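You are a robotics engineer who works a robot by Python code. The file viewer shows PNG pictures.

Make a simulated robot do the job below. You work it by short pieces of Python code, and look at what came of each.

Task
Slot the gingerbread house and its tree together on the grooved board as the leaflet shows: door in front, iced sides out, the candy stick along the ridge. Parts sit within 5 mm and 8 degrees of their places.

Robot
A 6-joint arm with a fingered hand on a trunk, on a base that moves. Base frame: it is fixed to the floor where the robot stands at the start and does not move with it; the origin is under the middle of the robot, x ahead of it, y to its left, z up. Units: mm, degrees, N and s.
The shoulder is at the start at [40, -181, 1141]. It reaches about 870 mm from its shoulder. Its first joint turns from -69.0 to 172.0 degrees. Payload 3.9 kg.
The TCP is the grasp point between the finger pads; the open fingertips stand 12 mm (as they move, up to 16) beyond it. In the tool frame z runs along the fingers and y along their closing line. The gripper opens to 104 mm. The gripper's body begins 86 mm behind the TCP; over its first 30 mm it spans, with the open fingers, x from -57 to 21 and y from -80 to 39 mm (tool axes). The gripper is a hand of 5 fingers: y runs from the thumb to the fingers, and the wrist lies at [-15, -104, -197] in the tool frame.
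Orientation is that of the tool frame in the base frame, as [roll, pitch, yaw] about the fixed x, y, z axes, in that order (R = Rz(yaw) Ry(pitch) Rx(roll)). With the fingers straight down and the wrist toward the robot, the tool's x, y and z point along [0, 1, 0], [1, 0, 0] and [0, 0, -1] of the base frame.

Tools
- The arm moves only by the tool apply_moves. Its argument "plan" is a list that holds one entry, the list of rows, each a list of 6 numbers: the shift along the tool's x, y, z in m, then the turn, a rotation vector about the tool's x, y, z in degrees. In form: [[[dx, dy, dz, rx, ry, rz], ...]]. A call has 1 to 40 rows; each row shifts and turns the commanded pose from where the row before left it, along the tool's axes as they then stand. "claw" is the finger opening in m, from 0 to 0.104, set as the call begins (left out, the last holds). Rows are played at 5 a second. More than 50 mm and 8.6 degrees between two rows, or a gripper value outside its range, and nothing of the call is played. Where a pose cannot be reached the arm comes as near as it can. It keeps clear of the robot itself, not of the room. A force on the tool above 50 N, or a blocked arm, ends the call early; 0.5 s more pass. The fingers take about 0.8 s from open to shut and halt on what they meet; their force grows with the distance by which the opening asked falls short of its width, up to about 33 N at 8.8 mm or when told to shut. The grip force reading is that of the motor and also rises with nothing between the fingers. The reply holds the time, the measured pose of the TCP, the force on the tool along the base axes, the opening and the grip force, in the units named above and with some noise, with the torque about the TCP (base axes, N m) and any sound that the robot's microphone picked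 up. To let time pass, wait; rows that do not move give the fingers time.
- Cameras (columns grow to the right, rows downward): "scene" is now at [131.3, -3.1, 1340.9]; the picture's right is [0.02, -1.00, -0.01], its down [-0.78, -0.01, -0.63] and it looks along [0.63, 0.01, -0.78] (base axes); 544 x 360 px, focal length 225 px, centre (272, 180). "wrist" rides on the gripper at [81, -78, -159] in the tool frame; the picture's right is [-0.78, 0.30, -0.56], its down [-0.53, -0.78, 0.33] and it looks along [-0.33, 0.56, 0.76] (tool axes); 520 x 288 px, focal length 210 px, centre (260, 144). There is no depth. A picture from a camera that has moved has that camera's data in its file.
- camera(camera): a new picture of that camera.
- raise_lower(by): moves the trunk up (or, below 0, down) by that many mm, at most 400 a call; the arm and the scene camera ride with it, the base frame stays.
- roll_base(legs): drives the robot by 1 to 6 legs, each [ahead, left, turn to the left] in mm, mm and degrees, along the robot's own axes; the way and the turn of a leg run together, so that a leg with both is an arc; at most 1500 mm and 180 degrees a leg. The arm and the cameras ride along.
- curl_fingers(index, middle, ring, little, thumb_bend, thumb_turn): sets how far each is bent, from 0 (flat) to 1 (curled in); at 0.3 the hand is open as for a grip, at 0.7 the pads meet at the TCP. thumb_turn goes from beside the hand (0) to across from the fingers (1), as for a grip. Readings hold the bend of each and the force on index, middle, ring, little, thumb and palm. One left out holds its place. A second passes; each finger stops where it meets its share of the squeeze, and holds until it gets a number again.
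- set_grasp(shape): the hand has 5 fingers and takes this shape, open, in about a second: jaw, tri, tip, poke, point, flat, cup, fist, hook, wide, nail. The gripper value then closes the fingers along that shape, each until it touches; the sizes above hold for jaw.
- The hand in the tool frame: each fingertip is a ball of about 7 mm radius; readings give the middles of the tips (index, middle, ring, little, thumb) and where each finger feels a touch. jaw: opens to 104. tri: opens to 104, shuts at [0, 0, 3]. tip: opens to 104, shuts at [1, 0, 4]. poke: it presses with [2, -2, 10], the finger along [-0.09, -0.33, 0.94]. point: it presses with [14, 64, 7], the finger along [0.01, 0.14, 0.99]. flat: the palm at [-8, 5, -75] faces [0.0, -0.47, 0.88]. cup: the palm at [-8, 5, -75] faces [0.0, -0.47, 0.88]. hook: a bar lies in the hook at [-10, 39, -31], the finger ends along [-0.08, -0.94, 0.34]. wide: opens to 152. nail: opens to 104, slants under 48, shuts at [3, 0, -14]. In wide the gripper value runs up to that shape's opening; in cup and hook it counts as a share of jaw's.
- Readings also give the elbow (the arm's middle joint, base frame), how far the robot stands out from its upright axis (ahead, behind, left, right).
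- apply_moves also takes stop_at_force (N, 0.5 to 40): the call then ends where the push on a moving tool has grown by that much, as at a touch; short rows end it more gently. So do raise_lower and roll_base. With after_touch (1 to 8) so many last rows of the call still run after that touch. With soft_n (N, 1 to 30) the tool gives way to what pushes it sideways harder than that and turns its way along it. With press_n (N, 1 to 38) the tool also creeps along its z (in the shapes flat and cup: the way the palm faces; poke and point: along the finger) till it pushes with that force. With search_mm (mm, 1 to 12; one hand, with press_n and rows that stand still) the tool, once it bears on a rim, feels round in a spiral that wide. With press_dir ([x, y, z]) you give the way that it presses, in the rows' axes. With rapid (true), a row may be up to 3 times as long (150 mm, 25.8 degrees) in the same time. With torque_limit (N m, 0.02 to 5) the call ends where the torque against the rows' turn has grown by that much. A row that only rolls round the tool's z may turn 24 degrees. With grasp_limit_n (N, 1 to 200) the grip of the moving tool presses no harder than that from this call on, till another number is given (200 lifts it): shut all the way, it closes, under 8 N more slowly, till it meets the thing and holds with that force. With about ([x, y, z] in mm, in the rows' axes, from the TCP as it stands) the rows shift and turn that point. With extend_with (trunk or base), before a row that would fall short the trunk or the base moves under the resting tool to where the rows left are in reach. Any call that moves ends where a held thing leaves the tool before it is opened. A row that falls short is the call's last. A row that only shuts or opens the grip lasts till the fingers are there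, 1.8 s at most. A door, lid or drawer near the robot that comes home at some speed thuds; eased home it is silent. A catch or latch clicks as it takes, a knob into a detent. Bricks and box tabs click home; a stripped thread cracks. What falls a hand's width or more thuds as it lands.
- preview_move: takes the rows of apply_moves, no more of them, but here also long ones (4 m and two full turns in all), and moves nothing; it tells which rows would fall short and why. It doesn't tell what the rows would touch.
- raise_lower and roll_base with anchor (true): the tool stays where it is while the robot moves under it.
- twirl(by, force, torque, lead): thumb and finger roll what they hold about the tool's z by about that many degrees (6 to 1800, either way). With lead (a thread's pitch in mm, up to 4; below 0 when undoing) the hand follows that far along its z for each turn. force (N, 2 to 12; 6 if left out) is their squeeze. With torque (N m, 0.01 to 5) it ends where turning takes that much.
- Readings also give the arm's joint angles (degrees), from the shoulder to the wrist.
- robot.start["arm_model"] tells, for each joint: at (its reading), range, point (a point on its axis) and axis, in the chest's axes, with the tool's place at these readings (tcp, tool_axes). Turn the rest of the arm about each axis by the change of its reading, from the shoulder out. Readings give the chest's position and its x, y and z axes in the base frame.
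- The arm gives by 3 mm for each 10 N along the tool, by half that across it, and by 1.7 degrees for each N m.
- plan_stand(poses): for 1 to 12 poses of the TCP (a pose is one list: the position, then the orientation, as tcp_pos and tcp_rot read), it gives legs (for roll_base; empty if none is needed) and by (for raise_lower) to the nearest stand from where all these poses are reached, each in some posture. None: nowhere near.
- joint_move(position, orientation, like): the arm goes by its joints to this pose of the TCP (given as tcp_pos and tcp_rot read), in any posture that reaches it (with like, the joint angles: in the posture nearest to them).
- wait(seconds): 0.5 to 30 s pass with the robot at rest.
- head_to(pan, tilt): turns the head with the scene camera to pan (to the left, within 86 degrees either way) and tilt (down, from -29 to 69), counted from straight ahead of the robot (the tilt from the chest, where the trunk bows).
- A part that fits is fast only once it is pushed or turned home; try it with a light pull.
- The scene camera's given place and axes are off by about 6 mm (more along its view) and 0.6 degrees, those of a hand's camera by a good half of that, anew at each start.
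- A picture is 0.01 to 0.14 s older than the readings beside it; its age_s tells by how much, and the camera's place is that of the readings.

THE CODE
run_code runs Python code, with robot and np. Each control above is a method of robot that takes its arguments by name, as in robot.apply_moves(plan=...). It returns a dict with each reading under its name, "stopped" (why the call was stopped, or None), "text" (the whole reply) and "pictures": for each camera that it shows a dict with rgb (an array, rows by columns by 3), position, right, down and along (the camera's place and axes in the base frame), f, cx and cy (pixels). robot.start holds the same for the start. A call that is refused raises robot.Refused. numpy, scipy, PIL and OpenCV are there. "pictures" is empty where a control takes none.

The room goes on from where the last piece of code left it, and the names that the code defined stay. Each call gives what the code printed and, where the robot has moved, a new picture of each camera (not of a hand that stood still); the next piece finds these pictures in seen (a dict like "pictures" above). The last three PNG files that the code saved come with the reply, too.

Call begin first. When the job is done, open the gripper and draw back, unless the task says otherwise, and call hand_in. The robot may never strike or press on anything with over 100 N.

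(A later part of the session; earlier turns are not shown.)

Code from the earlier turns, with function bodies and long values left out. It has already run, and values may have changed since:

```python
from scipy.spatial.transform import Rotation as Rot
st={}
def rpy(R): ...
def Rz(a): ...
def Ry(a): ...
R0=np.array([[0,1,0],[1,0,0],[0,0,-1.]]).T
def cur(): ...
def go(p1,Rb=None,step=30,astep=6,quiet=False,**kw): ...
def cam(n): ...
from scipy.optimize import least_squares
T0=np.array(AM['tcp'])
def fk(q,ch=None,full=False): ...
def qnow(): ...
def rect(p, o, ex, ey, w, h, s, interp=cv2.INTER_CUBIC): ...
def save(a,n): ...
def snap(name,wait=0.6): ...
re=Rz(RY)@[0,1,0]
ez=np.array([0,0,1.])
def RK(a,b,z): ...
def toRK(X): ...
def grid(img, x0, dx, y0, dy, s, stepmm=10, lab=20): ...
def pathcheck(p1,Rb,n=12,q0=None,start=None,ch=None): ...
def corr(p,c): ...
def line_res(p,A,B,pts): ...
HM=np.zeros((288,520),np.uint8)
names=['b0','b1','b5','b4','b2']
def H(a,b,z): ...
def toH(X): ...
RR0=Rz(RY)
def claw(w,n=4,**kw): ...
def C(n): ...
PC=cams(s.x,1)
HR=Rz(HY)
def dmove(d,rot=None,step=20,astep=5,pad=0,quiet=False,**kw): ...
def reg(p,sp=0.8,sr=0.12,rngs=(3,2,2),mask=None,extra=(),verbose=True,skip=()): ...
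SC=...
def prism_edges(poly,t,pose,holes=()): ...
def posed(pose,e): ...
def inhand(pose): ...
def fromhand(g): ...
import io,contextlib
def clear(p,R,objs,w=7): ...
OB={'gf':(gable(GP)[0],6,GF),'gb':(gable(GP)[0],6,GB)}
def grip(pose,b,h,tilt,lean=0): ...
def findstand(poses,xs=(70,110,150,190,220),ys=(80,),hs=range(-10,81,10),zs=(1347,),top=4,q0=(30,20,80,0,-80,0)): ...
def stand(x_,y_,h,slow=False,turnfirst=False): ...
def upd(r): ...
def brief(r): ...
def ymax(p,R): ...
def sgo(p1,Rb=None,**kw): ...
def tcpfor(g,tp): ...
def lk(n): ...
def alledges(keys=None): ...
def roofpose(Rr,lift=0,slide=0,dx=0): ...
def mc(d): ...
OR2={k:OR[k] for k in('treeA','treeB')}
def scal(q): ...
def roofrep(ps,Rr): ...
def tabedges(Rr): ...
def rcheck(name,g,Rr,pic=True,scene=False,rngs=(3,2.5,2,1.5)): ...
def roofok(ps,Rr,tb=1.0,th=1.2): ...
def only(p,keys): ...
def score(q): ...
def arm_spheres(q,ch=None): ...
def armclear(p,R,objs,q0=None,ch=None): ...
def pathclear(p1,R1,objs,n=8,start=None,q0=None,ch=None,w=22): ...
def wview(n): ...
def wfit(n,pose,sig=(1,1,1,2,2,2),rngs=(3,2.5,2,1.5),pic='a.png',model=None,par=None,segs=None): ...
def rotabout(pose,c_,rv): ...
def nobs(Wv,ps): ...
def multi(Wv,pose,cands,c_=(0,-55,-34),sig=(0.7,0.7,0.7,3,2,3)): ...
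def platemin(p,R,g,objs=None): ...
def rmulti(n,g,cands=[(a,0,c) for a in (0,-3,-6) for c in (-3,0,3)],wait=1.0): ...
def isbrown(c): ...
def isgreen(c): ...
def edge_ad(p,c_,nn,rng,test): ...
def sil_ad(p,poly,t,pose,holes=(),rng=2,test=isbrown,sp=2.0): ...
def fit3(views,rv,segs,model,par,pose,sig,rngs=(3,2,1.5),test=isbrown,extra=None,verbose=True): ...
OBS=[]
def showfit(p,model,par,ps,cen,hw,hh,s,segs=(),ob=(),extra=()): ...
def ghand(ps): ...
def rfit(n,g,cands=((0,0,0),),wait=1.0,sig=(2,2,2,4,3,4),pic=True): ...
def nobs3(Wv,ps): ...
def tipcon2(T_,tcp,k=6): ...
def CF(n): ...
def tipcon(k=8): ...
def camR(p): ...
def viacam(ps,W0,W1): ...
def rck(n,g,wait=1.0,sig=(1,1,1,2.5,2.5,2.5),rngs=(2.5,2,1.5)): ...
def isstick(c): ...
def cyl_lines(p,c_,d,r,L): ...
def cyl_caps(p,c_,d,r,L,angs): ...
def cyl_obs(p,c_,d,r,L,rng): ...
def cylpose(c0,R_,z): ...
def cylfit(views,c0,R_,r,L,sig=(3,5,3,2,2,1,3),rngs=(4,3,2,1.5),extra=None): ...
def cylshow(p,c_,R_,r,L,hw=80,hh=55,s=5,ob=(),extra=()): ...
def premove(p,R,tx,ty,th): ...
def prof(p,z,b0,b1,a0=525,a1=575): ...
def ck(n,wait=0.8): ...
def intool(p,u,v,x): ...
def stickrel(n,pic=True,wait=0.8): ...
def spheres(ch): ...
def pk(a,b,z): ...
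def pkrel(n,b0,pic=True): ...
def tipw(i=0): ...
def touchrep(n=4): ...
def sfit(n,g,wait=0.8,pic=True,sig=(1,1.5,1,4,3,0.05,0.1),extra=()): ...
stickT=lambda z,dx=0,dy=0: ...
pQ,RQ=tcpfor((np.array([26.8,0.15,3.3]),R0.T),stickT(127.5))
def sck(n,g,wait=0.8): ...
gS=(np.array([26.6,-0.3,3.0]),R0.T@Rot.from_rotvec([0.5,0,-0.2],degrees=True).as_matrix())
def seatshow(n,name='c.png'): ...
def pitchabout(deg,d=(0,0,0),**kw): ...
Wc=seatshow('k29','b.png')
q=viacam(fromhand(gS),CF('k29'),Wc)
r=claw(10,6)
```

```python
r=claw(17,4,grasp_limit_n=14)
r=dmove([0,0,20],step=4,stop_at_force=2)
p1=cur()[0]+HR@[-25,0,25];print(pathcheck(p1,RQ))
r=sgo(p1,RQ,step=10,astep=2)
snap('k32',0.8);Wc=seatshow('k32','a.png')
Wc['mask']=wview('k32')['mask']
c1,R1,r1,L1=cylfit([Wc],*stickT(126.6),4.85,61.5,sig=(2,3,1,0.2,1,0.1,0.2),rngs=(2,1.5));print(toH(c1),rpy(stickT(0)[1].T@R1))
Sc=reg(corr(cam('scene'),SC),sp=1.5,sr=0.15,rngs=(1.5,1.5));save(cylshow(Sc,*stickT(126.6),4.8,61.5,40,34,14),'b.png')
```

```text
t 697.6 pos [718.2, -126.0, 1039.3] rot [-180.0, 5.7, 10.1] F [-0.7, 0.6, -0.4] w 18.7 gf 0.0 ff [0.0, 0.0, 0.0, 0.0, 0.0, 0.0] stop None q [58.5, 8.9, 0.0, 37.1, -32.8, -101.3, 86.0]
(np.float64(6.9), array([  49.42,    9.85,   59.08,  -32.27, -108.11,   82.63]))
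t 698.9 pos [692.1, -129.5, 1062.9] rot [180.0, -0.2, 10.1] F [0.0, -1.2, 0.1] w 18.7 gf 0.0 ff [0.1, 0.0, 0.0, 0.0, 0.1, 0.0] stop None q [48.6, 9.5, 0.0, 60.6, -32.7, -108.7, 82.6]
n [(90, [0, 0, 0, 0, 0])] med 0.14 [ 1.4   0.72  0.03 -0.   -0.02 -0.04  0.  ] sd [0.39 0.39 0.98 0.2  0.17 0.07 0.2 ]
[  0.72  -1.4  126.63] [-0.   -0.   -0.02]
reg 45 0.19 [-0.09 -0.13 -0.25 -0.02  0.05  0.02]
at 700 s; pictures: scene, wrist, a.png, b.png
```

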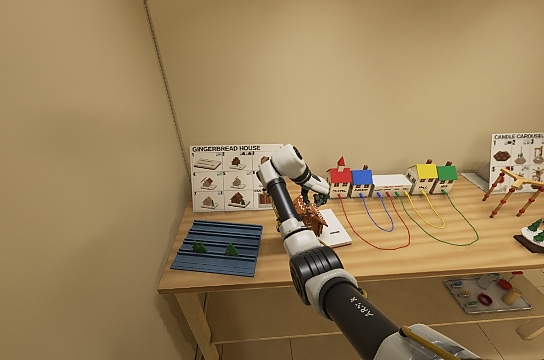

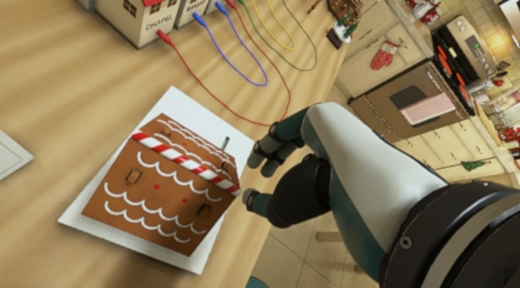

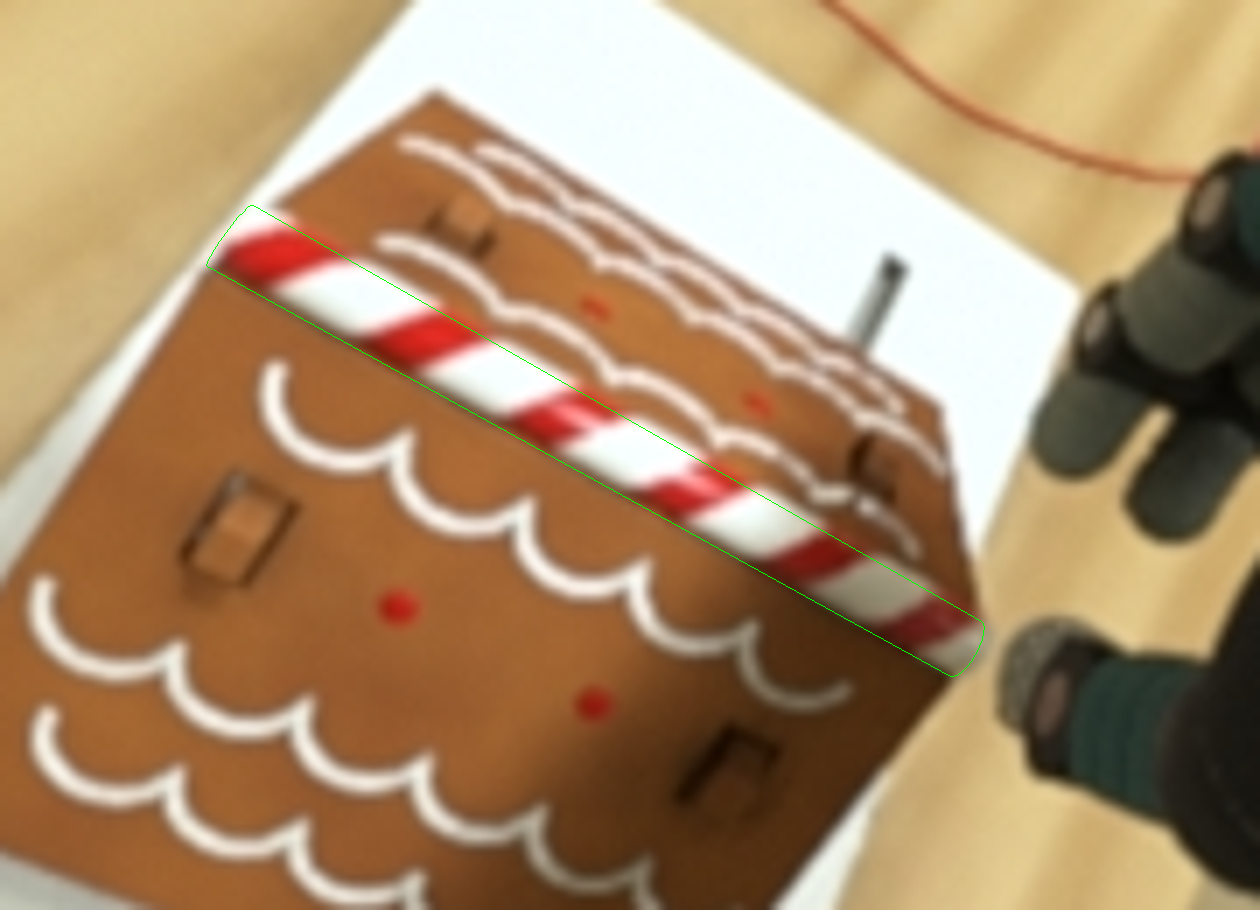

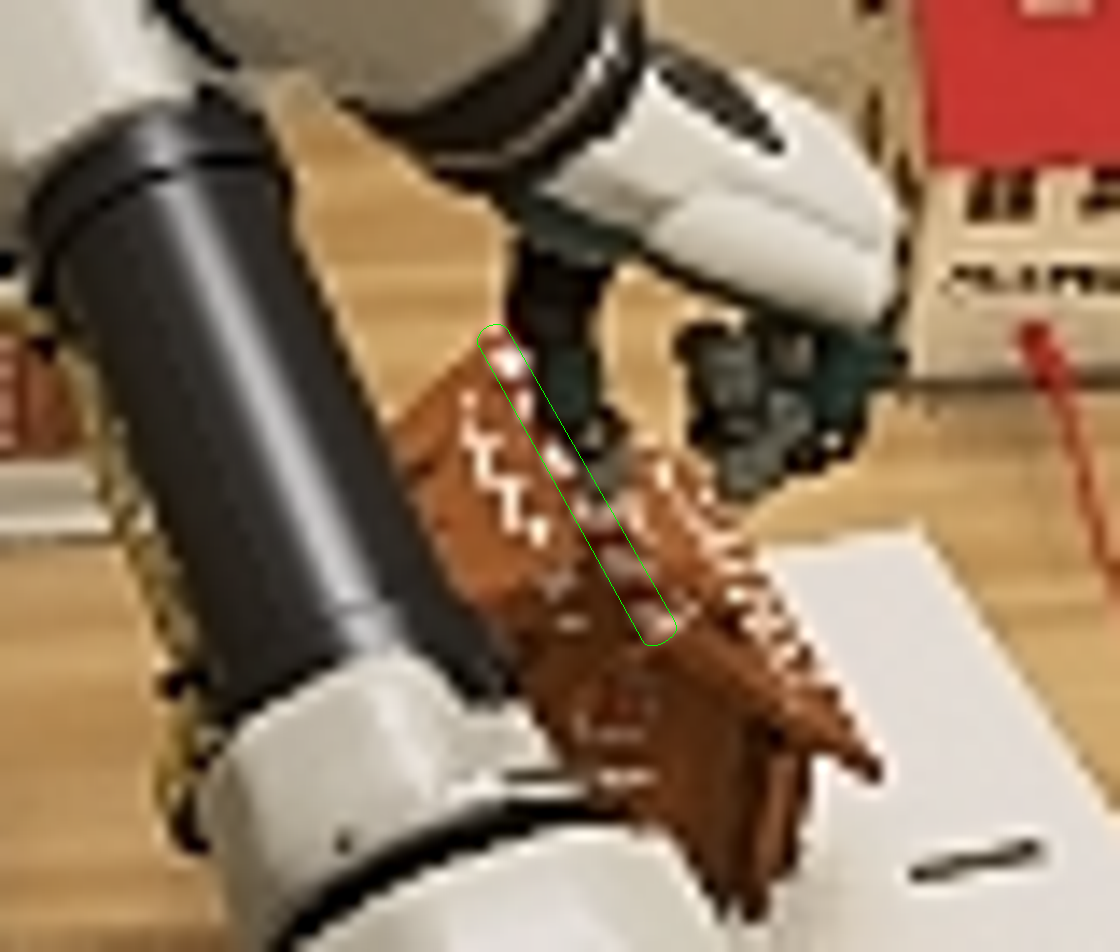

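```python
OB['stick']=([(61.5,5),(61.5,-5),(-61.5,-5),(-61.5,5)],10,stickT(126.6));ALL={**OB,**OR2}
def face(p,bc,a=591.6,s=5.5,g=0.65):
    im=grid(rect(p,RK(a,bc+42,955),-re,-ez,84,85,s),42,-1,955,-1,s,5,10).astype(float);return (255*(im/255)**g).astype(np.uint8)
save(np.vstack([np.hstack([face(CF(n),389) for n in ns]) for ns in (('k3','k10','k9'),('k14','k15','k5'))]),'a.png')
save(np.vstack([np.hstack([face(CF(n),268.2) for n in ns]) for ns in (('k16','k17','k18'),('k19','k22','k23'))]),'b.png')
```

```text
at 700 s; pictures: a.png, b.png
```

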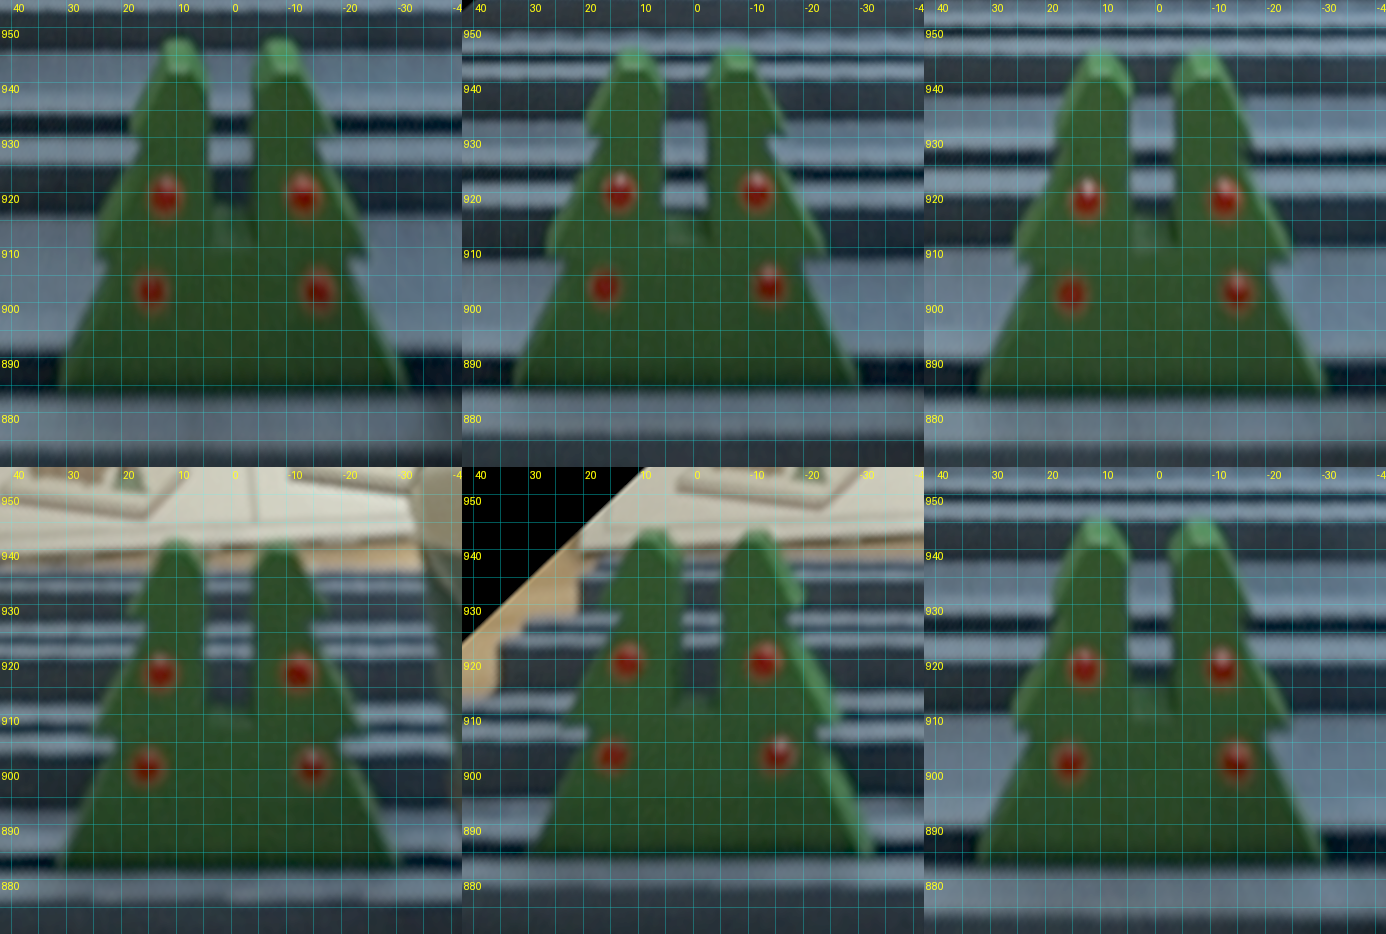

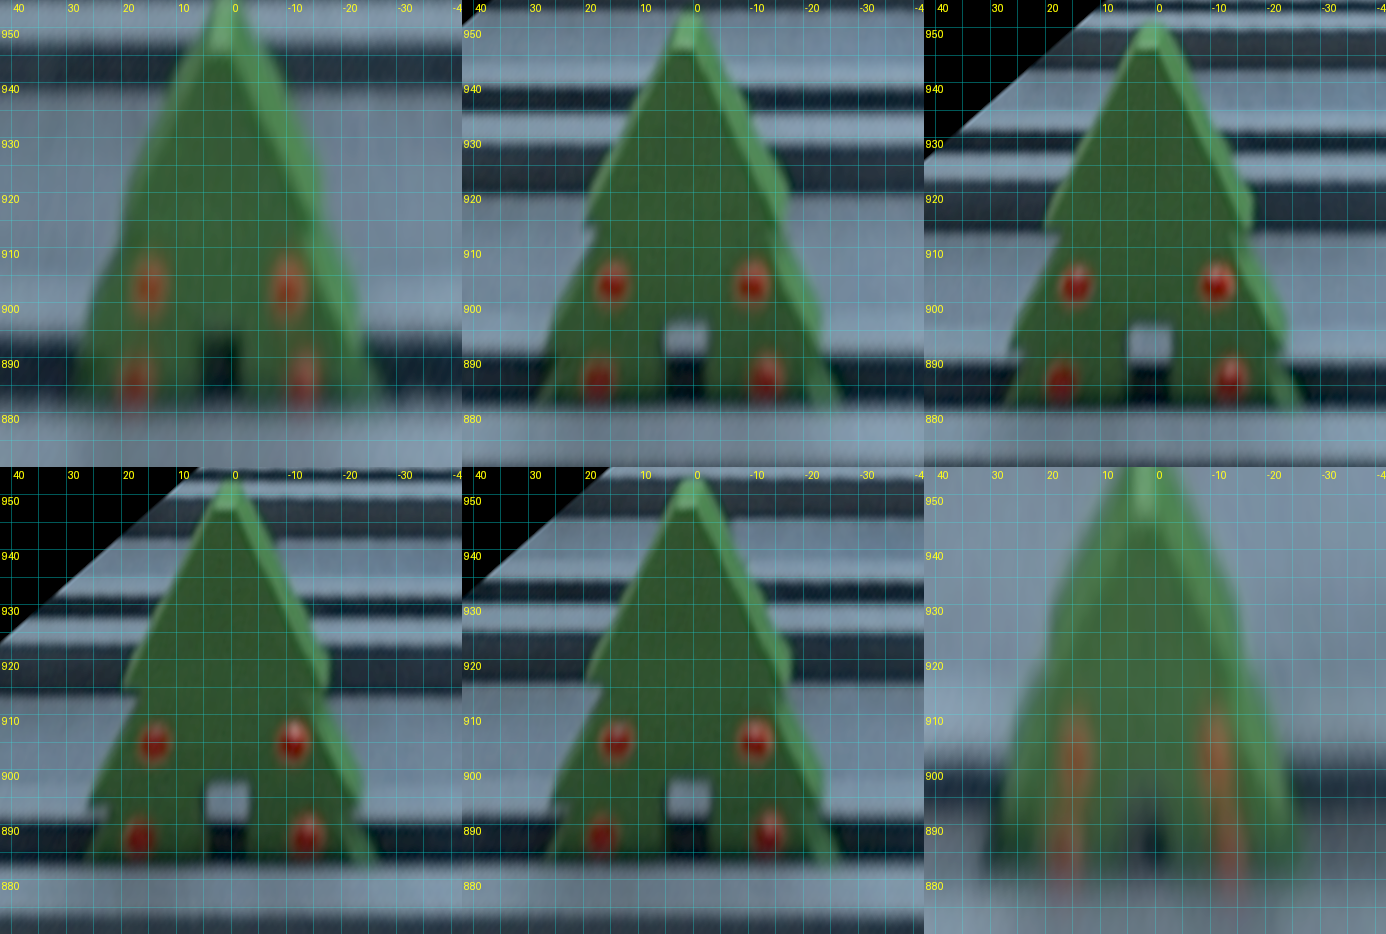

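```python
def isgreen(c): return c[1]>1.22*c[0] and c[1]>1.35*c[2] and c[1]>18
def mirror(h): 
    h=[np.array(x,float) for x in h];return h+[x*[-1,1] for x in h[::-1]]
def tA(q):
    s,hs,c0,ch_,w0,w1,h1,w1i,w2,h2,w2i,w3,h3,tw,hb=q
    return mirror([(s,-hs),(s,-ch_),(c0,0),(w0,0),(w1,-h1),(w1i,-h1),(w2,-h2),(w2i,-h2),(w3,-h3),(tw,-h3),(tw,-hb)]),6,()
def tB(q):
    w0,w1,h1,w1i,w2,h2,w2i,w3,h3,c0,ch_,s,hs=q
    return mirror([(w0,0),(w1,-h1),(w1i,-h1),(w2,-h2),(w2i,-h2),(w3,-h3),(c0,-h3),(s,-h3+ch_),(s,-hs)]),6,()
TA=np.array([4,30.5,8,5,12,18,13,15.3,24.5,34.3,21.3,32,60,19,72.0]);TB=np.array([2,18,33.5,15.3,24.5,55,21.5,32,79,8,5,4,51.5])
def fitshape(views,model,par,psig,pose,sig,rngs=(3,2,1.5),test=isgreen,vs=0.7,poses=None,extra=None):
    n=len(par);nv=len(views);z=np.r_[np.zeros(6),par,np.zeros(3*nv)];z0=z.copy();sg=np.r_[sig,np.maximum(psig,1e-3),np.full(3*nv,vs)]
    def P(z,i):
        ps=posed(pose if poses is None else poses[i],z[:6]);return ps[0]+z[6+n+3*i:9+n+3*i],ps[1]
    for rg in rngs:
        poly,t,holes=model(z[6:6+n]);ob=[sil_ad(p,poly,t,P(z,i),holes,rng=rg,test=test,sp=1.5) for i,p in enumerate(views)]
        def f(z):
            poly,t,holes=model(z[6:6+n]);res=[]
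            for i,(p,o) in enumerate(zip(views,ob)):
                E=prism_edges(poly,t,P(z,i),holes);res+=[line_res(p,*E[k],pts) for k,pts in o]
            return np.concatenate(res+[(z-z0)/sg*0.5]+([extra(P(z,0))] if extra else []))
        s=least_squares(f,z,loss='cauchy',f_scale=0.5,max_nfev=15);z=s.x
    print('n',[sum(len(x[1]) for x in o) for o in ob],'med',round(np.median(np.abs(s.fun)),2),z[:6],z[6:6+n]);OBS[:]=ob
    return posed(pose if poses is None else poses[0],z[:6]),z[6:6+n],[P(z,i) for i in range(nv)]
def vm(n):
    p=CF(n);return p
vsA=[vm(n) for n in ('k3','k10','k14','k15','k1','k16')]+[PC['r2'],PC['s1']]
psA,TA,PA=fitshape(vsA,tA,TA,[1,1,1,1,1,1,1,1,1,1,1,1,0.3,0,0],(RK(594.6,389.5,941),RR0),(2,2,2,0.5,2,2))
print(toRK(psA[0]),rpy(RR0.T@psA[1]))
ims=[showfit(p,tA,TA,ps,(0,0,-30),40,40,6,(),o) for p,ps,o in zip(vsA,PA,OBS)]
save(np.clip(np.vstack([np.hstack(ims[i:i+3]) for i in (0,3)])*1.3,0,255).astype(np.uint8),'a.png')
vsB=[vm(n) for n in ('k16','k17','k18','k19','k22','k23')]+[PC['r2'],PC['s1']]
psB,TB,PB=fitshape(vsB,tB,TB,[1,1,1,1,1,1,1,1,0,0,0,1,1],(RK(594.6,269,947.5),RR0),(2,2,2,0.5,2,2))
print(toRK(psB[0]),rpy(RR0.T@psB[1]))
ims=[showfit(p,tB,TB,ps,(0,0,-30),40,40,6,(),o) for p,ps,o in zip(vsB,PB,OBS)]
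save(np.clip(np.vstack([np.hstack(ims[i:i+3]) for i in (0,3)])*1.3,0,255).astype(np.uint8),'b.png')
```

```text
n [99, 125, 99, 104, 54, 87, 57, 33] med 0.23 [1.01 0.29 0.39 0.23 0.64 0.36] [ 4.38 29.84  6.88  4.1  12.02 18.45 12.79 13.44 25.53 34.32 19.26 31.58 59.01 19.   72.  ]
[595.61 389.79 941.39] [0.24 0.64 0.36]
n [40, 74, 97, 102, 95, 32, 41, 44] med 0.23 [ 0.5   0.77  0.02  0.02  0.59 -0.03] [ 1.67 18.95 34.37 13.61 25.19 55.23 21.49 31.   79.    8.    5.    4.33 51.04]
[595.1  269.77 947.52] [ 0.02  0.59 -0.03]
at 700 s; pictures: a.png, b.png
```

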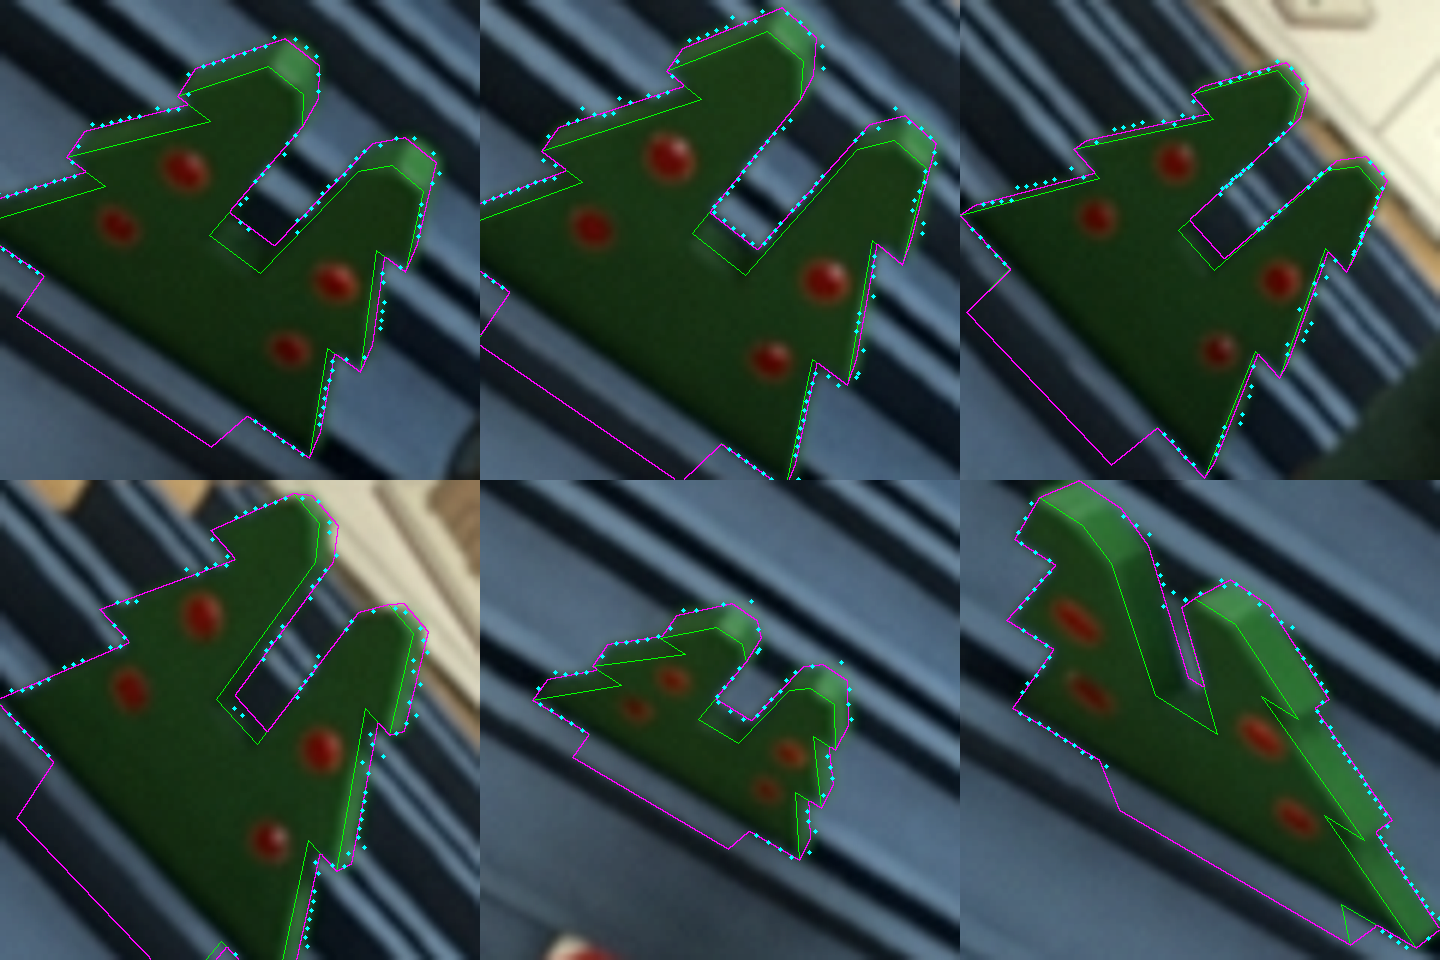

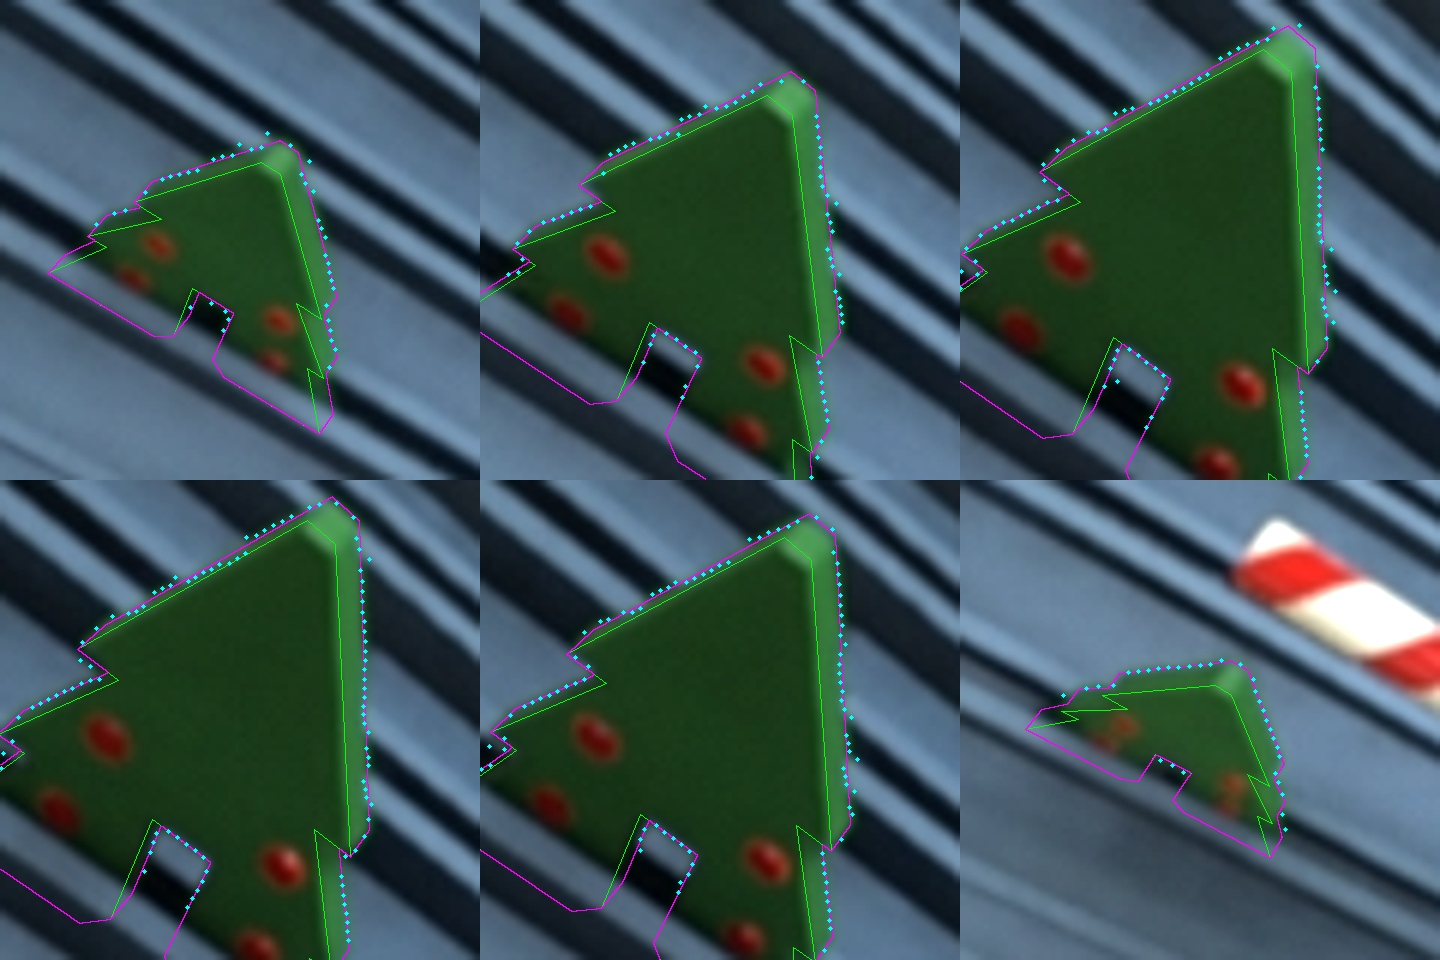

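```python
trA=(RK(595.3,389.8,941.3),RR0);trB=(RK(595.0,269.7,947.5),RR0)
TG=np.array([-52.6,-116.1])
seatA=lambda z=0:(H(*TG,72.7-11.8+z),HR)
pA,RA=grip(trA,0,-11,0);pAp,RAp=grip(seatA(),0,-11,0)
print(pA,ymax(pA,RA),pAp,clear(pAp,RAp,OB,18))
print('pickA');o=findstand([(pA+[0,0,110],RA),(pA,RA)],xs=(0,30,60,100),ys=(69,),hs=range(30,66,5))
print('placeA');o=findstand([(pAp+[0,0,110],RAp),(pAp,RAp)],xs=(30,60,100,140),ys=(69,),hs=range(-15,36,5))
seatB=lambda z=0,s=-1:(H(*TG,72.7-11.8-29.8+51.0+z),HR@Rz(90*s))
pBk,RBk=grip(trB,0,-22,0)
print('pickB');o=findstand([(pBk+[0,0,110],RBk),(pBk,RBk)],xs=(0,30,60,100),ys=(69,),hs=range(30,66,5))
for s in (-1,1):
    pBp,RBp=grip(seatB(0,s),0,-22,0);print('placeB',s,pBp,clear(pBp,RBp,OB,18))
    o=findstand([(pBp+[0,0,90],RBp),(pBp,RBp)],xs=(30,60,100,140),ys=(69,),hs=range(-15,36,5))
```

```text
[654.29 279.71 933.8 ] 401.73451286584384 [ 713.99 -244.15  935.63] {'gf': (36.2, 'index'), 'gb': (63.0, 'index'), 'wr': (50.1, 'index'), 'wl': (135.8, 'index'), 'rr': (25.3, 'index'), 'rl': (95.9, 'index'), 'stick': (89.2, 'index')}
pickA
Traceback (most recent call last):
  File "code191", line 6, in <module>
    print('pickA');o=findstand([(pA+[0,0,110],RA),(pA,RA)],xs=(0,30,60,100),ys=(69,),hs=range(30,66,5))
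                     ~~~~~~~~~^^^^^^^^^^^^^^^^^^^^^^^^^^^^^^^^^^^^^^^^^^^^^^^^^^^^^^^^^^^^^^^^^^^^^^^^^
  File "code72", line 11, in findstand
    q,e=ik(np.array(p,float),R,q,ch,lim=False);sc=min(sc,score(q) if e<1 else -99);qs.append(q.round())
        ~~^^^^^^^^^^^^^^^^^^^^^^^^^^^^^^^^^^^^
  File "code7", line 24, in ik
    pp,RR,pts,axs=fk(q,ch,True)
                  ~~^^^^^^^^^^^
  File "code7", line 18, in fk
    if full: return R@T0+t,R@TA,np.array(pts),np.array(axs)
                           ~^~~
ValueError: matmul: Input operand 1 has a mismatch in its core dimension 0, with gufunc signature (n?,k),(k,m?)->(n?,m?) (size 15 is different from 3)
at 700 s; pictures: none, as the robot has not moved
```

```python
TRA=TA.copy();TRB=TB.copy()
print(robot.start['arm_model'].keys() if hasattr(robot.start['arm_model'],'keys') else robot.start['arm_model'])
AM=robot.start['arm_model'];print(AM['tool_axes'],T0)
for cand in (np.array(AM['tool_axes']).T,np.array(AM['tool_axes'])):
    TA=cand;p_,R_=fk(qnow());print(p_-cur()[0],Rot.from_matrix(R_.T@cur()[1]).as_rotvec(degrees=True))
import types
used=set()
for k,f in list(globals().items()):
    if isinstance(f,types.FunctionType):
        def names(c):
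            s=set(c.co_names)
            for x in c.co_consts:
                if isinstance(x,types.CodeType):s|=names(x)
            return s
        for nme in names(f.__code__):
            if nme in globals() and not callable(globals()[nme]) and not isinstance(globals()[nme],types.ModuleType):used.add(nme)
print(sorted(used))
```

```text
dict_keys(['at', 'range', 'point', 'axis', 'slides', 'tcp', 'tool_axes'])
[[0.0008, 1.0, -0.0065], [0.9933, 0.0, 0.1155], [0.1155, -0.0066, -0.9933]] [ 466.7 -349.6  -22. ]
[-3.17  2.6   3.2 ] [ 0.16 -0.09  0.01]
[-3.17  2.6   3.2 ] [-6.85 -7.09 -0.36]
['ANG', 'AV', 'AX', 'BX', 'CAMP', 'CAMR', 'CC', 'FIX', 'GH', 'GP', 'HM', 'HO', 'HR', 'HS', 'JI', 'KNOWN', 'LAST', 'LTL', 'Lm', 'OB', 'OBS', 'PC', 'PO', 'PT', 'Q0', 'R0', 'RFP', 'RG', 'RPk', 'RR0', 'RRl', 'RS', 'Ra', 'Rm_', 'SC', 'T0', 'TA', 'TG', 'V', 'ZA', 'ez', 'lex', 'ley2', 'ln', 'obs', 'p0', 'r_', 're', 'rn', 'robot', 'roll', 'st', 'tipP', 'tracks', 'x']
at 700 s; pictures: none, as the robot has not moved
```

```python
TA=np.array(AM['tool_axes']).T
print('pickA');o=findstand([(pA+[0,0,110],RA),(pA,RA)],xs=(0,30,60,100),ys=(69,),hs=range(30,66,5))
print('placeA');o=findstand([(pAp+[0,0,110],RAp),(pAp,RAp)],xs=(30,60,100,140),ys=(69,),hs=range(-15,36,5))
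seatB=lambda z=0,s=-1:(H(*TG,72.7-11.8-29.8+51.0+z),HR@Rz(90*s))
pBk,RBk=grip(trB,0,-22,0)
print('pickB');o=findstand([(pBk+[0,0,110],RBk),(pBk,RBk)],xs=(0,30,60,100),ys=(69,),hs=range(30,66,5))
for s in (-1,1):
    pBp,RBp=grip(seatB(0,s),0,-22,0);print('placeB',s,pBp,clear(pBp,RBp,OB,18))
    o=findstand([(pBp+[0,0,90],RBp),(pBp,RBp)],xs=(30,60,100,140),ys=(69,),hs=range(-15,36,5))
```

```text
pickA
(19, 0, 69, 55, 1347, [array([ 35.,  13.,  81., -20., -96.,  53.]), array([ 29.,  12.,  70., -22., -81.,  61.])])
(16, 30, 69, 55, 1347, [array([ 32.,  11.,  87., -23., -99.,  53.]), array([ 25.,   9.,  76., -24., -84.,  61.])])
(15, 0, 69, 60, 1347, [array([  30.,   21.,   86.,  -14., -100.,   57.]), array([ 24.,  18.,  75., -17., -84.,  64.])])
(14, 0, 69, 50, 1347, [array([ 39.,   7.,  75., -25., -93.,  51.]), array([ 33.,   6.,  64., -26., -77.,  59.])])
placeA
(37, 30, 69, 15, 1347, [array([ 37.,  34.,  75.,  32., -77.,  -4.]), array([ 33.,  29.,  62.,  30., -62., -10.])])
(37, 60, 69, 15, 1347, [array([ 29.,  38.,  85.,  35., -78.,   1.]), array([ 25.,  32.,  73.,  32., -64.,  -4.])])
(32, 60, 69, 10, 1347, [array([ 36.,  28.,  80.,  29., -80.,  -5.]), array([ 32.,  24.,  68.,  27., -65., -10.])])
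(32, 100, 69, 10, 1347, [array([ 28.,  33.,  92.,  32., -83.,   1.]), array([ 22.,  27.,  81.,  29., -67.,  -5.])])
pickB
(17, 0, 69, 45, 1347, [array([ 27.,  12.,  96., -17., -98.,  45.]), array([ 19.,  11.,  85., -19., -82.,  53.])])
(14, 0, 69, 50, 1347, [array([  22.,   21.,  101.,  -11., -101.,   52.]), array([ 14.,  18.,  90., -14., -84.,  58.])])
(14, 30, 69, 45, 1347, [array([  24.,   10.,  101.,  -20., -101.,   45.]), array([ 15.,   8.,  91., -22., -84.,  52.])])
(12, 0, 69, 40, 1347, [array([ 31.,   5.,  91., -23., -95.,  41.]), array([ 23.,   4.,  80., -24., -79.,  49.])])
placeB -1 [ 713.99 -244.15  945.83] {'gf': (27.1, 'thumb'), 'gb': (88.0, 'thumb'), 'wr': (35.3, 'thumb'), 'wl': (117.4, 'thumb'), 'rr': (17.1, 'thumb'), 'rl': (59.5, 'wrist'), 'stick': (47.5, 'wrist')}
(22, 30, 69, 15, 1347, [array([ 54.,  15.,  43., -28., -92.,  81.]), array([ 54.,  14.,  25., -30., -78.,  90.])])
(18, 30, 69, 20, 1347, [array([ 49.,  21.,  51., -23., -97.,  80.]), array([ 47.,  19.,  37., -24., -84.,  88.])])
(17, 60, 69, 10, 1347, [array([ 51.,   9.,  50., -31., -95.,  78.]), array([ 49.,   9.,  36., -31., -83.,  87.])])
(16, 60, 69, 15, 1347, [array([ 46.,  15.,  57., -27., -99.,  78.]), array([ 43.,  14.,  46., -27., -87.,  86.])])
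placeB 1 [ 713.99 -244.15  945.83] {'gf': (21.4, 'middle'), 'gb': (68.3, 'little'), 'wr': (29.4, 'middle'), 'wl': (109.5, 'middle'), 'rr': (12.6, 'middle'), 'rl': (70.9, 'middle'), 'stick': (64.6, 'middle')}
(13, 140, 69, 25, 1347, [array([  23.,   61.,   71.,   94., -102.,  -83.]), array([ 24.,  52.,  60.,  83., -99., -94.])])
(10, 100, 69, 30, 1347, [array([  30.,   62.,   58.,   89., -105.,  -90.]), array([  36.,   52.,   40.,   76., -100., -104.])])
(5, 140, 69, 20, 1347, [array([  35.,   50.,   67.,   81., -110.,  -85.]), array([  35.,   44.,   53.,   71., -104.,  -98.])])
(4, 100, 69, 25, 1347, [array([  43.,   51.,   52.,   75., -111.,  -93.]), array([  54.,   44.,   22.,   57., -100., -114.])])
at 700 s; pictures: none, as the robot has not moved
```

```python
pa,Ra_=premove(pA+[-8,-15,130],RA,28.5,68.8,55);print(pa,rpy(Ra_),pathcheck(pa,Ra_));pathclear(pa,Ra_,OB,w=18)
r=sgo(pa,Ra_,step=20,astep=5)
r=stand(28.5,68.8,55,turnfirst=True)
r=claw(22,3);r=claw(18,3)
r=sgo(pA+[0,0,45],RA,step=15)
def tfit(n,model,par,pose,sig=(2,2,2,1,2,2),wait=0.8,rngs=(3,2,1.5),extra=None,pic='a.png',cen=(0,0,-35),ex=()):
    Wv=ck(n,wait)
    ps=fit3([Wv],Wv,(),model,par,pose,sig,rngs,test=isgreen,extra=extra)
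    if pic:save(np.clip(showfit(Wv,model,par,ps,cen,65,55,8,(),OBS[0],ex)*1.4,0,255).astype(np.uint8),pic)
    return ps
ps=tfit('a1',tA,TRA,trA,sig=(2,2,0.7,0.3,1,1));print(toRK(ps[0]),toRK(cur()[0]))
```

```text
[ 649.9  -115.33 1063.8 ] [180.     0.    45.83] (np.float64(7.4), array([  32.29,   11.69,   91.56,  -22.33, -103.65,   51.08]))
arm (220, 'stick', 'fore', np.float64(0.0)) hand (38.6, 'stick', 'index', np.float64(0.25)) q [  32.   12.   92.  -22. -104.   51.]
t 701.7 pos [649.8, -116.9, 1064.7] rot [-180.0, 0.2, 45.6] F [0.5, 0.5, 0.4] w 18.7 gf 0.1 ff [0.0, 0.1, 0.0, 0.0, 0.1, 0.1] stop None q [32.6, 11.2, 0.0, 91.9, -23.2, -104.4, 50.7]
t 703.9 pos [647.1, 259.1, 1065.2] rot [-180.0, 0.2, 79.4] F [-0.8, -0.6, 0.1] w 18.7 gf 0.0 ff [0.0, 0.1, 0.0, 0.1, 0.1, 0.0] stop None q [32.5, 11.3, 0.0, 92.0, -23.2, -104.5, 50.7]
[28.1, 69.8, 54.9]
t 708.1 pos [653.3, 279.2, 978.2] rot [179.8, 0.0, 79.8] F [1.0, 0.0, 0.3] w 16.4 gf 0.0 ff [0.1, 0.1, 0.1, 0.1, 0.1, 0.1] stop None q [28.5, 8.7, 0.0, 80.7, -24.7, -90.5, 57.5]
fit n [30] 0 med 0.13 [ 0.42  0.26 -0.   -0.05 -2.34  0.97] sd [0.61 0.77 0.69 0.31 0.46 0.79]
[595.72 390.06 941.3 ] [595.87 390.1  976.7 ]
at 709 s; pictures: scene, wrist, a.png
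```

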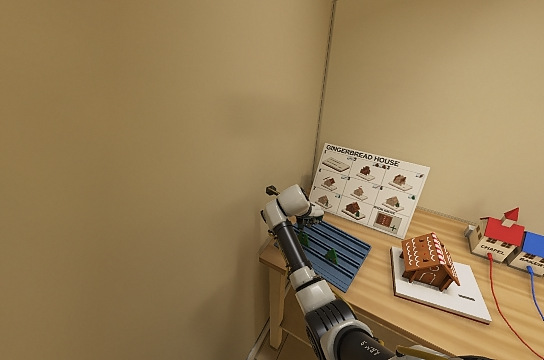

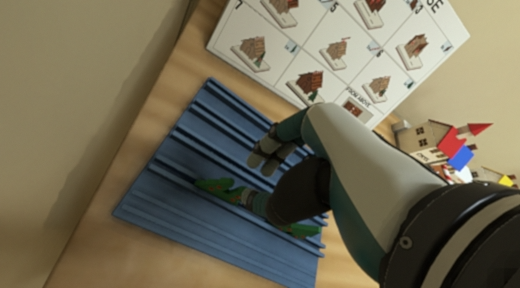

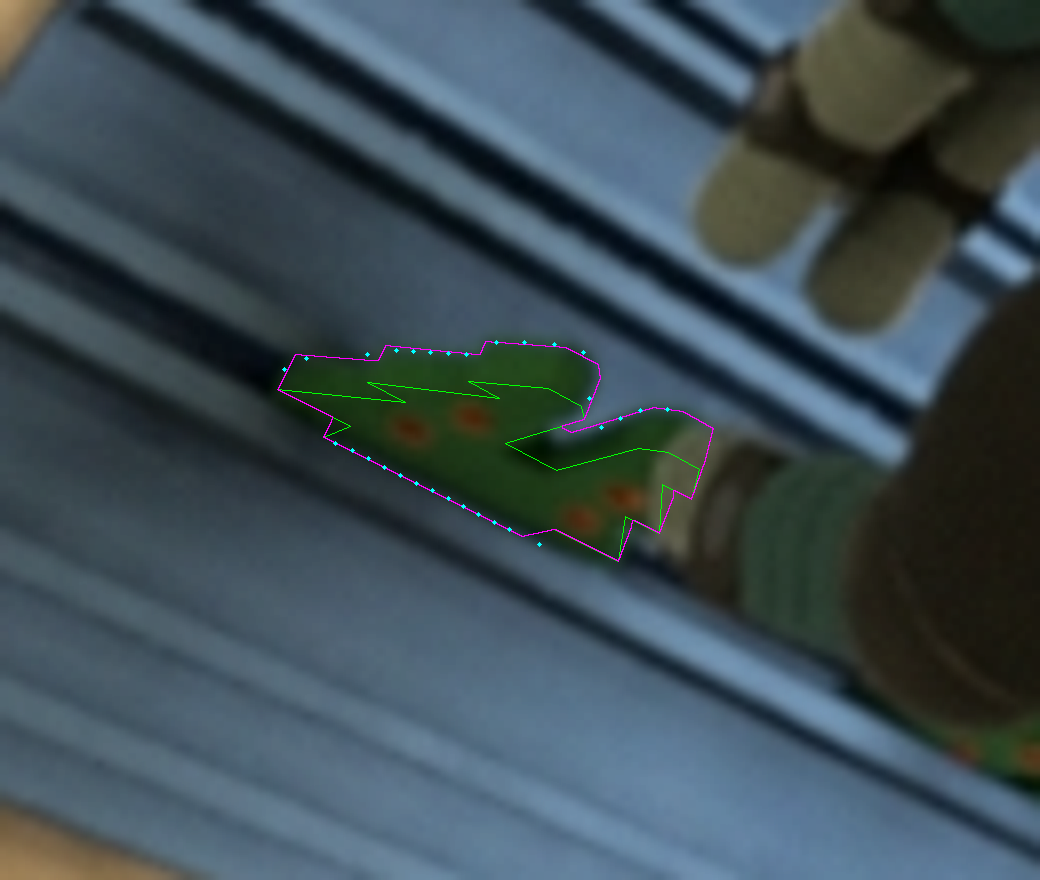

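```python
r=dmove([0,0,-30],step=6,stop_at_force=2)
upd(robot.wait(seconds=0.5));z=cur()[0][2]
r=dmove([0,0,933.5-z],step=2,stop_at_force=2)
def tA0(q):
    q=np.array(q,float).copy();q[14]=q[12]+0.3;return tA(q)
def tiprel(ps):
    p0,Ra=cur();L=(p0+np.array(st['fingertips'])[[0,1,4]]@Ra.T-ps[0])@ps[1];print('tips in part',L.round(1).tolist());return L
ps=tfit('a2',tA0,TRA,trA,sig=(2,2,0.7,0.3,0.3,1));print(toRK(ps[0]),toRK(cur()[0]));L=tiprel(ps)
```

```text
t 710.5 pos [654.1, 280.0, 947.5] rot [180.0, 0.0, 79.8] F [0.1, -0.8, 0.7] w 16.4 gf 0.1 ff [0.0, 0.1, 0.0, 0.1, 0.0, 0.0] stop None q [27.1, 8.3, 0.0, 77.2, -25.1, -86.1, 59.8]
t 713.0 pos [654.2, 280.0, 934.3] rot [180.0, 0.0, 79.8] F [-1.0, 0.2, 0.1] w 16.4 gf 0.1 ff [0.0, 0.0, 0.1, 0.0, 0.1, 0.0] stop None q [26.7, 8.2, 0.0, 75.2, -25.3, -83.9, 60.9]
fit n [32] 0 med 0.17 [-0.7  -0.22  0.02 -0.    1.19 -0.05] sd [0.56 0.42 0.64 0.28 0.54 0.59]
[594.6  389.58 941.32] [594.97 390.04 934.2 ]
tips in part [[16.6, 9.8, -9.6], [16.7, -8.6, -11.0], [-16.3, 0.8, -10.7]]
at 714 s; pictures: scene, wrist, a.png
```

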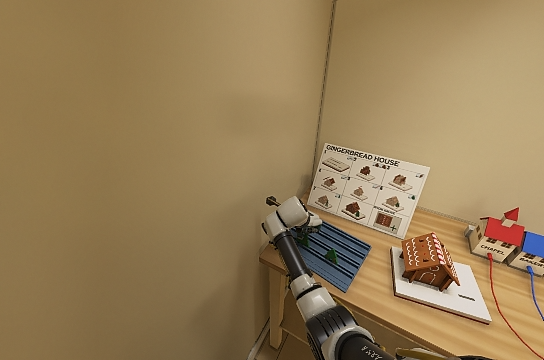

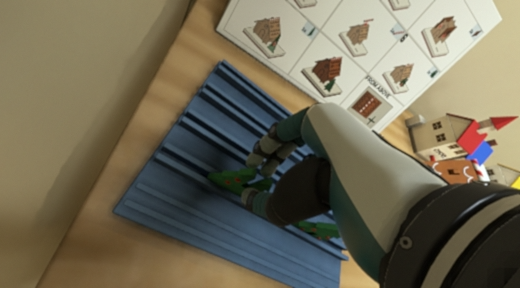

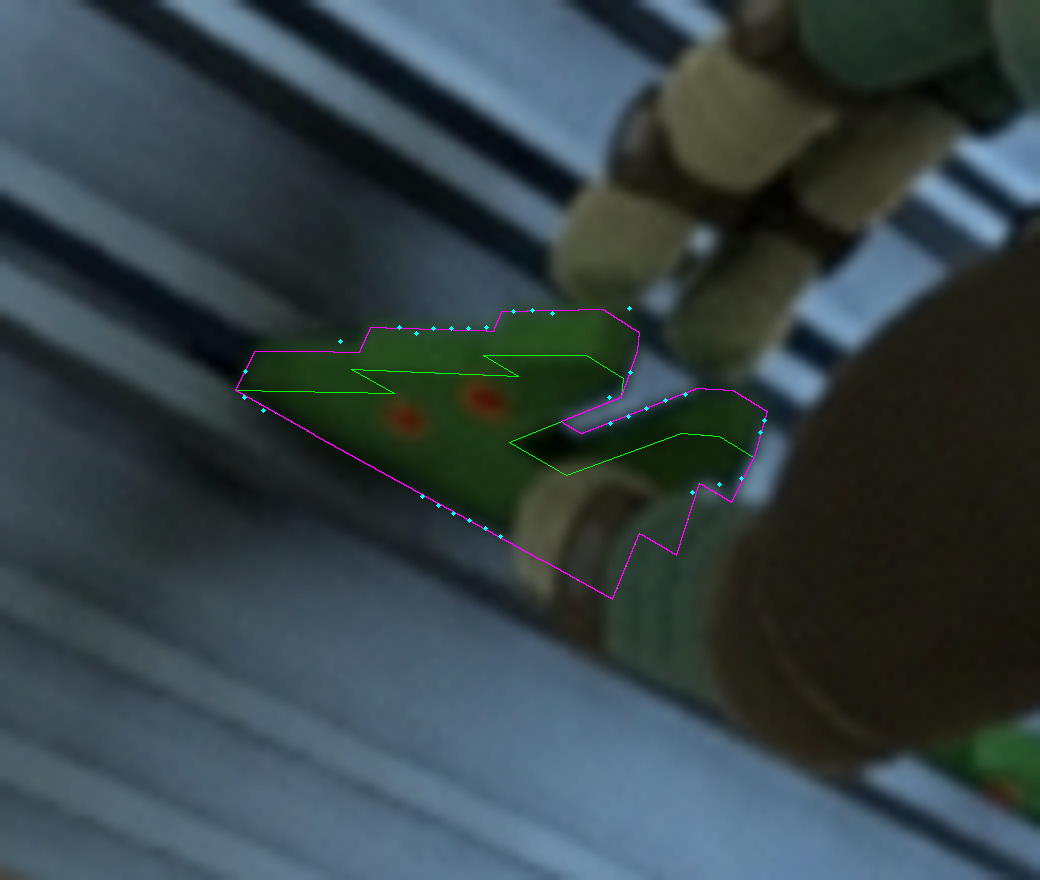

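```python
r=dmove(-0.5*re+[0,0,-0.5],step=1)
r=claw(12,3);r=claw(0,7,grasp_limit_n=8);brief(r);touchrep(2)
def tipc(k=6):
    T_=np.array(st['fingertips'])[[0,1,4]];p0,Ra=cur();X=p0+T_@Ra.T
    def ex(ps):
        a=((X-ps[0])@ps[1])[:,0];return np.r_[np.repeat(((a[0]+a[1])/2-FD)*0.25,k*k),(a[0]-a[1])/0.6*0.5]
    return ex
FD=8.7
ps=tfit('a3',tA0,TRA,(RK(595,389.7,941.3),RR0),sig=(1.5,1.5,0.7,1,1,1.5),extra=tipc(),pic='b.png');L=tiprel(ps);gA=inhand(ps);print(gA[0],rpy(R0@gA[1]))
r=dmove([0,0,25],step=4,stop_at_force=4)
ps=tfit('a4',tA,TRA,fromhand(gA),sig=(1,1,1,2,2,2),extra=tipc());L=tiprel(ps);gA=inhand(ps);print(gA[0],rpy(R0@gA[1]),st['finger forces'])
```

```text
t 714.4 pos [654.7, 280.2, 932.5] rot [180.0, 0.1, 79.8] F [0.3, 0.3, 0.1] w 16.4 gf 0.1 ff [0.0, 0.0, 0.0, 0.1, 0.0, 0.1] stop None q [26.5, 8.2, 0.0, 75.3, -25.3, -83.9, 61.0]
t 718.0 pos [654.0, 280.1, 933.4] rot [179.8, 0.0, 79.7] F [0.1, -0.5, -0.4] w 0.7 gf 8.0 ff [4.7, 3.1, 0.1, 0.1, 9.4, 0.0] stop None q [26.6, 8.2, 0.0, 75.2, -25.3, -83.9, 61.0]
touch-tip [[0.0, -5.2, 0.8], [-0.9, -5.9, -0.6], [-0.1, 4.0, 0.9]] tips [[8.9, 7.6, 3.5], [-8.7, 7.3, 4.0], [0.1, -8.2, 3.1]] [4.7, 3.0, 0.0, 0.0, 9.6, 0.1] [-0.1, 0.23, 0.32] 0.7
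fit n [23] 0 med 0.01 [-1.51 -0.08 -0.22 -0.12 -0.49  0.35] sd [0.34 0.59 0.65 0.73 0.45 0.61]
tips in part [[9.0, 9.3, -11.2], [8.5, -8.3, -11.7], [-6.9, 0.7, -10.7]]
[-0.51 -1.33 -7.68] [-0.12 -0.29  0.58]
t 721.6 pos [653.8, 280.1, 958.7] rot [180.0, -0.1, 79.8] F [-0.9, -0.3, 0.3] w 0.7 gf 7.7 ff [4.0, 3.4, 0.0, 0.0, 9.7, 0.0] stop None q [27.7, 8.6, 0.0, 78.5, -24.8, -87.6, 58.9]
fit n [36] 0 med 0.04 [-0.24  0.23 -0.01  1.92 -1.36  3.91] sd [0.32 0.49 0.67 0.87 0.28 0.65]
tips in part [[9.6, 8.0, -11.8], [7.9, -9.5, -11.7], [-6.8, 0.5, -10.7]]
[-0.2  -1.69 -7.77] [ 1.73 -1.7   4.47] [4.0, 3.4, 0.1, 0.1, 9.7, 0.0]
at 722 s; pictures: scene, wrist, b.png, a.png
```

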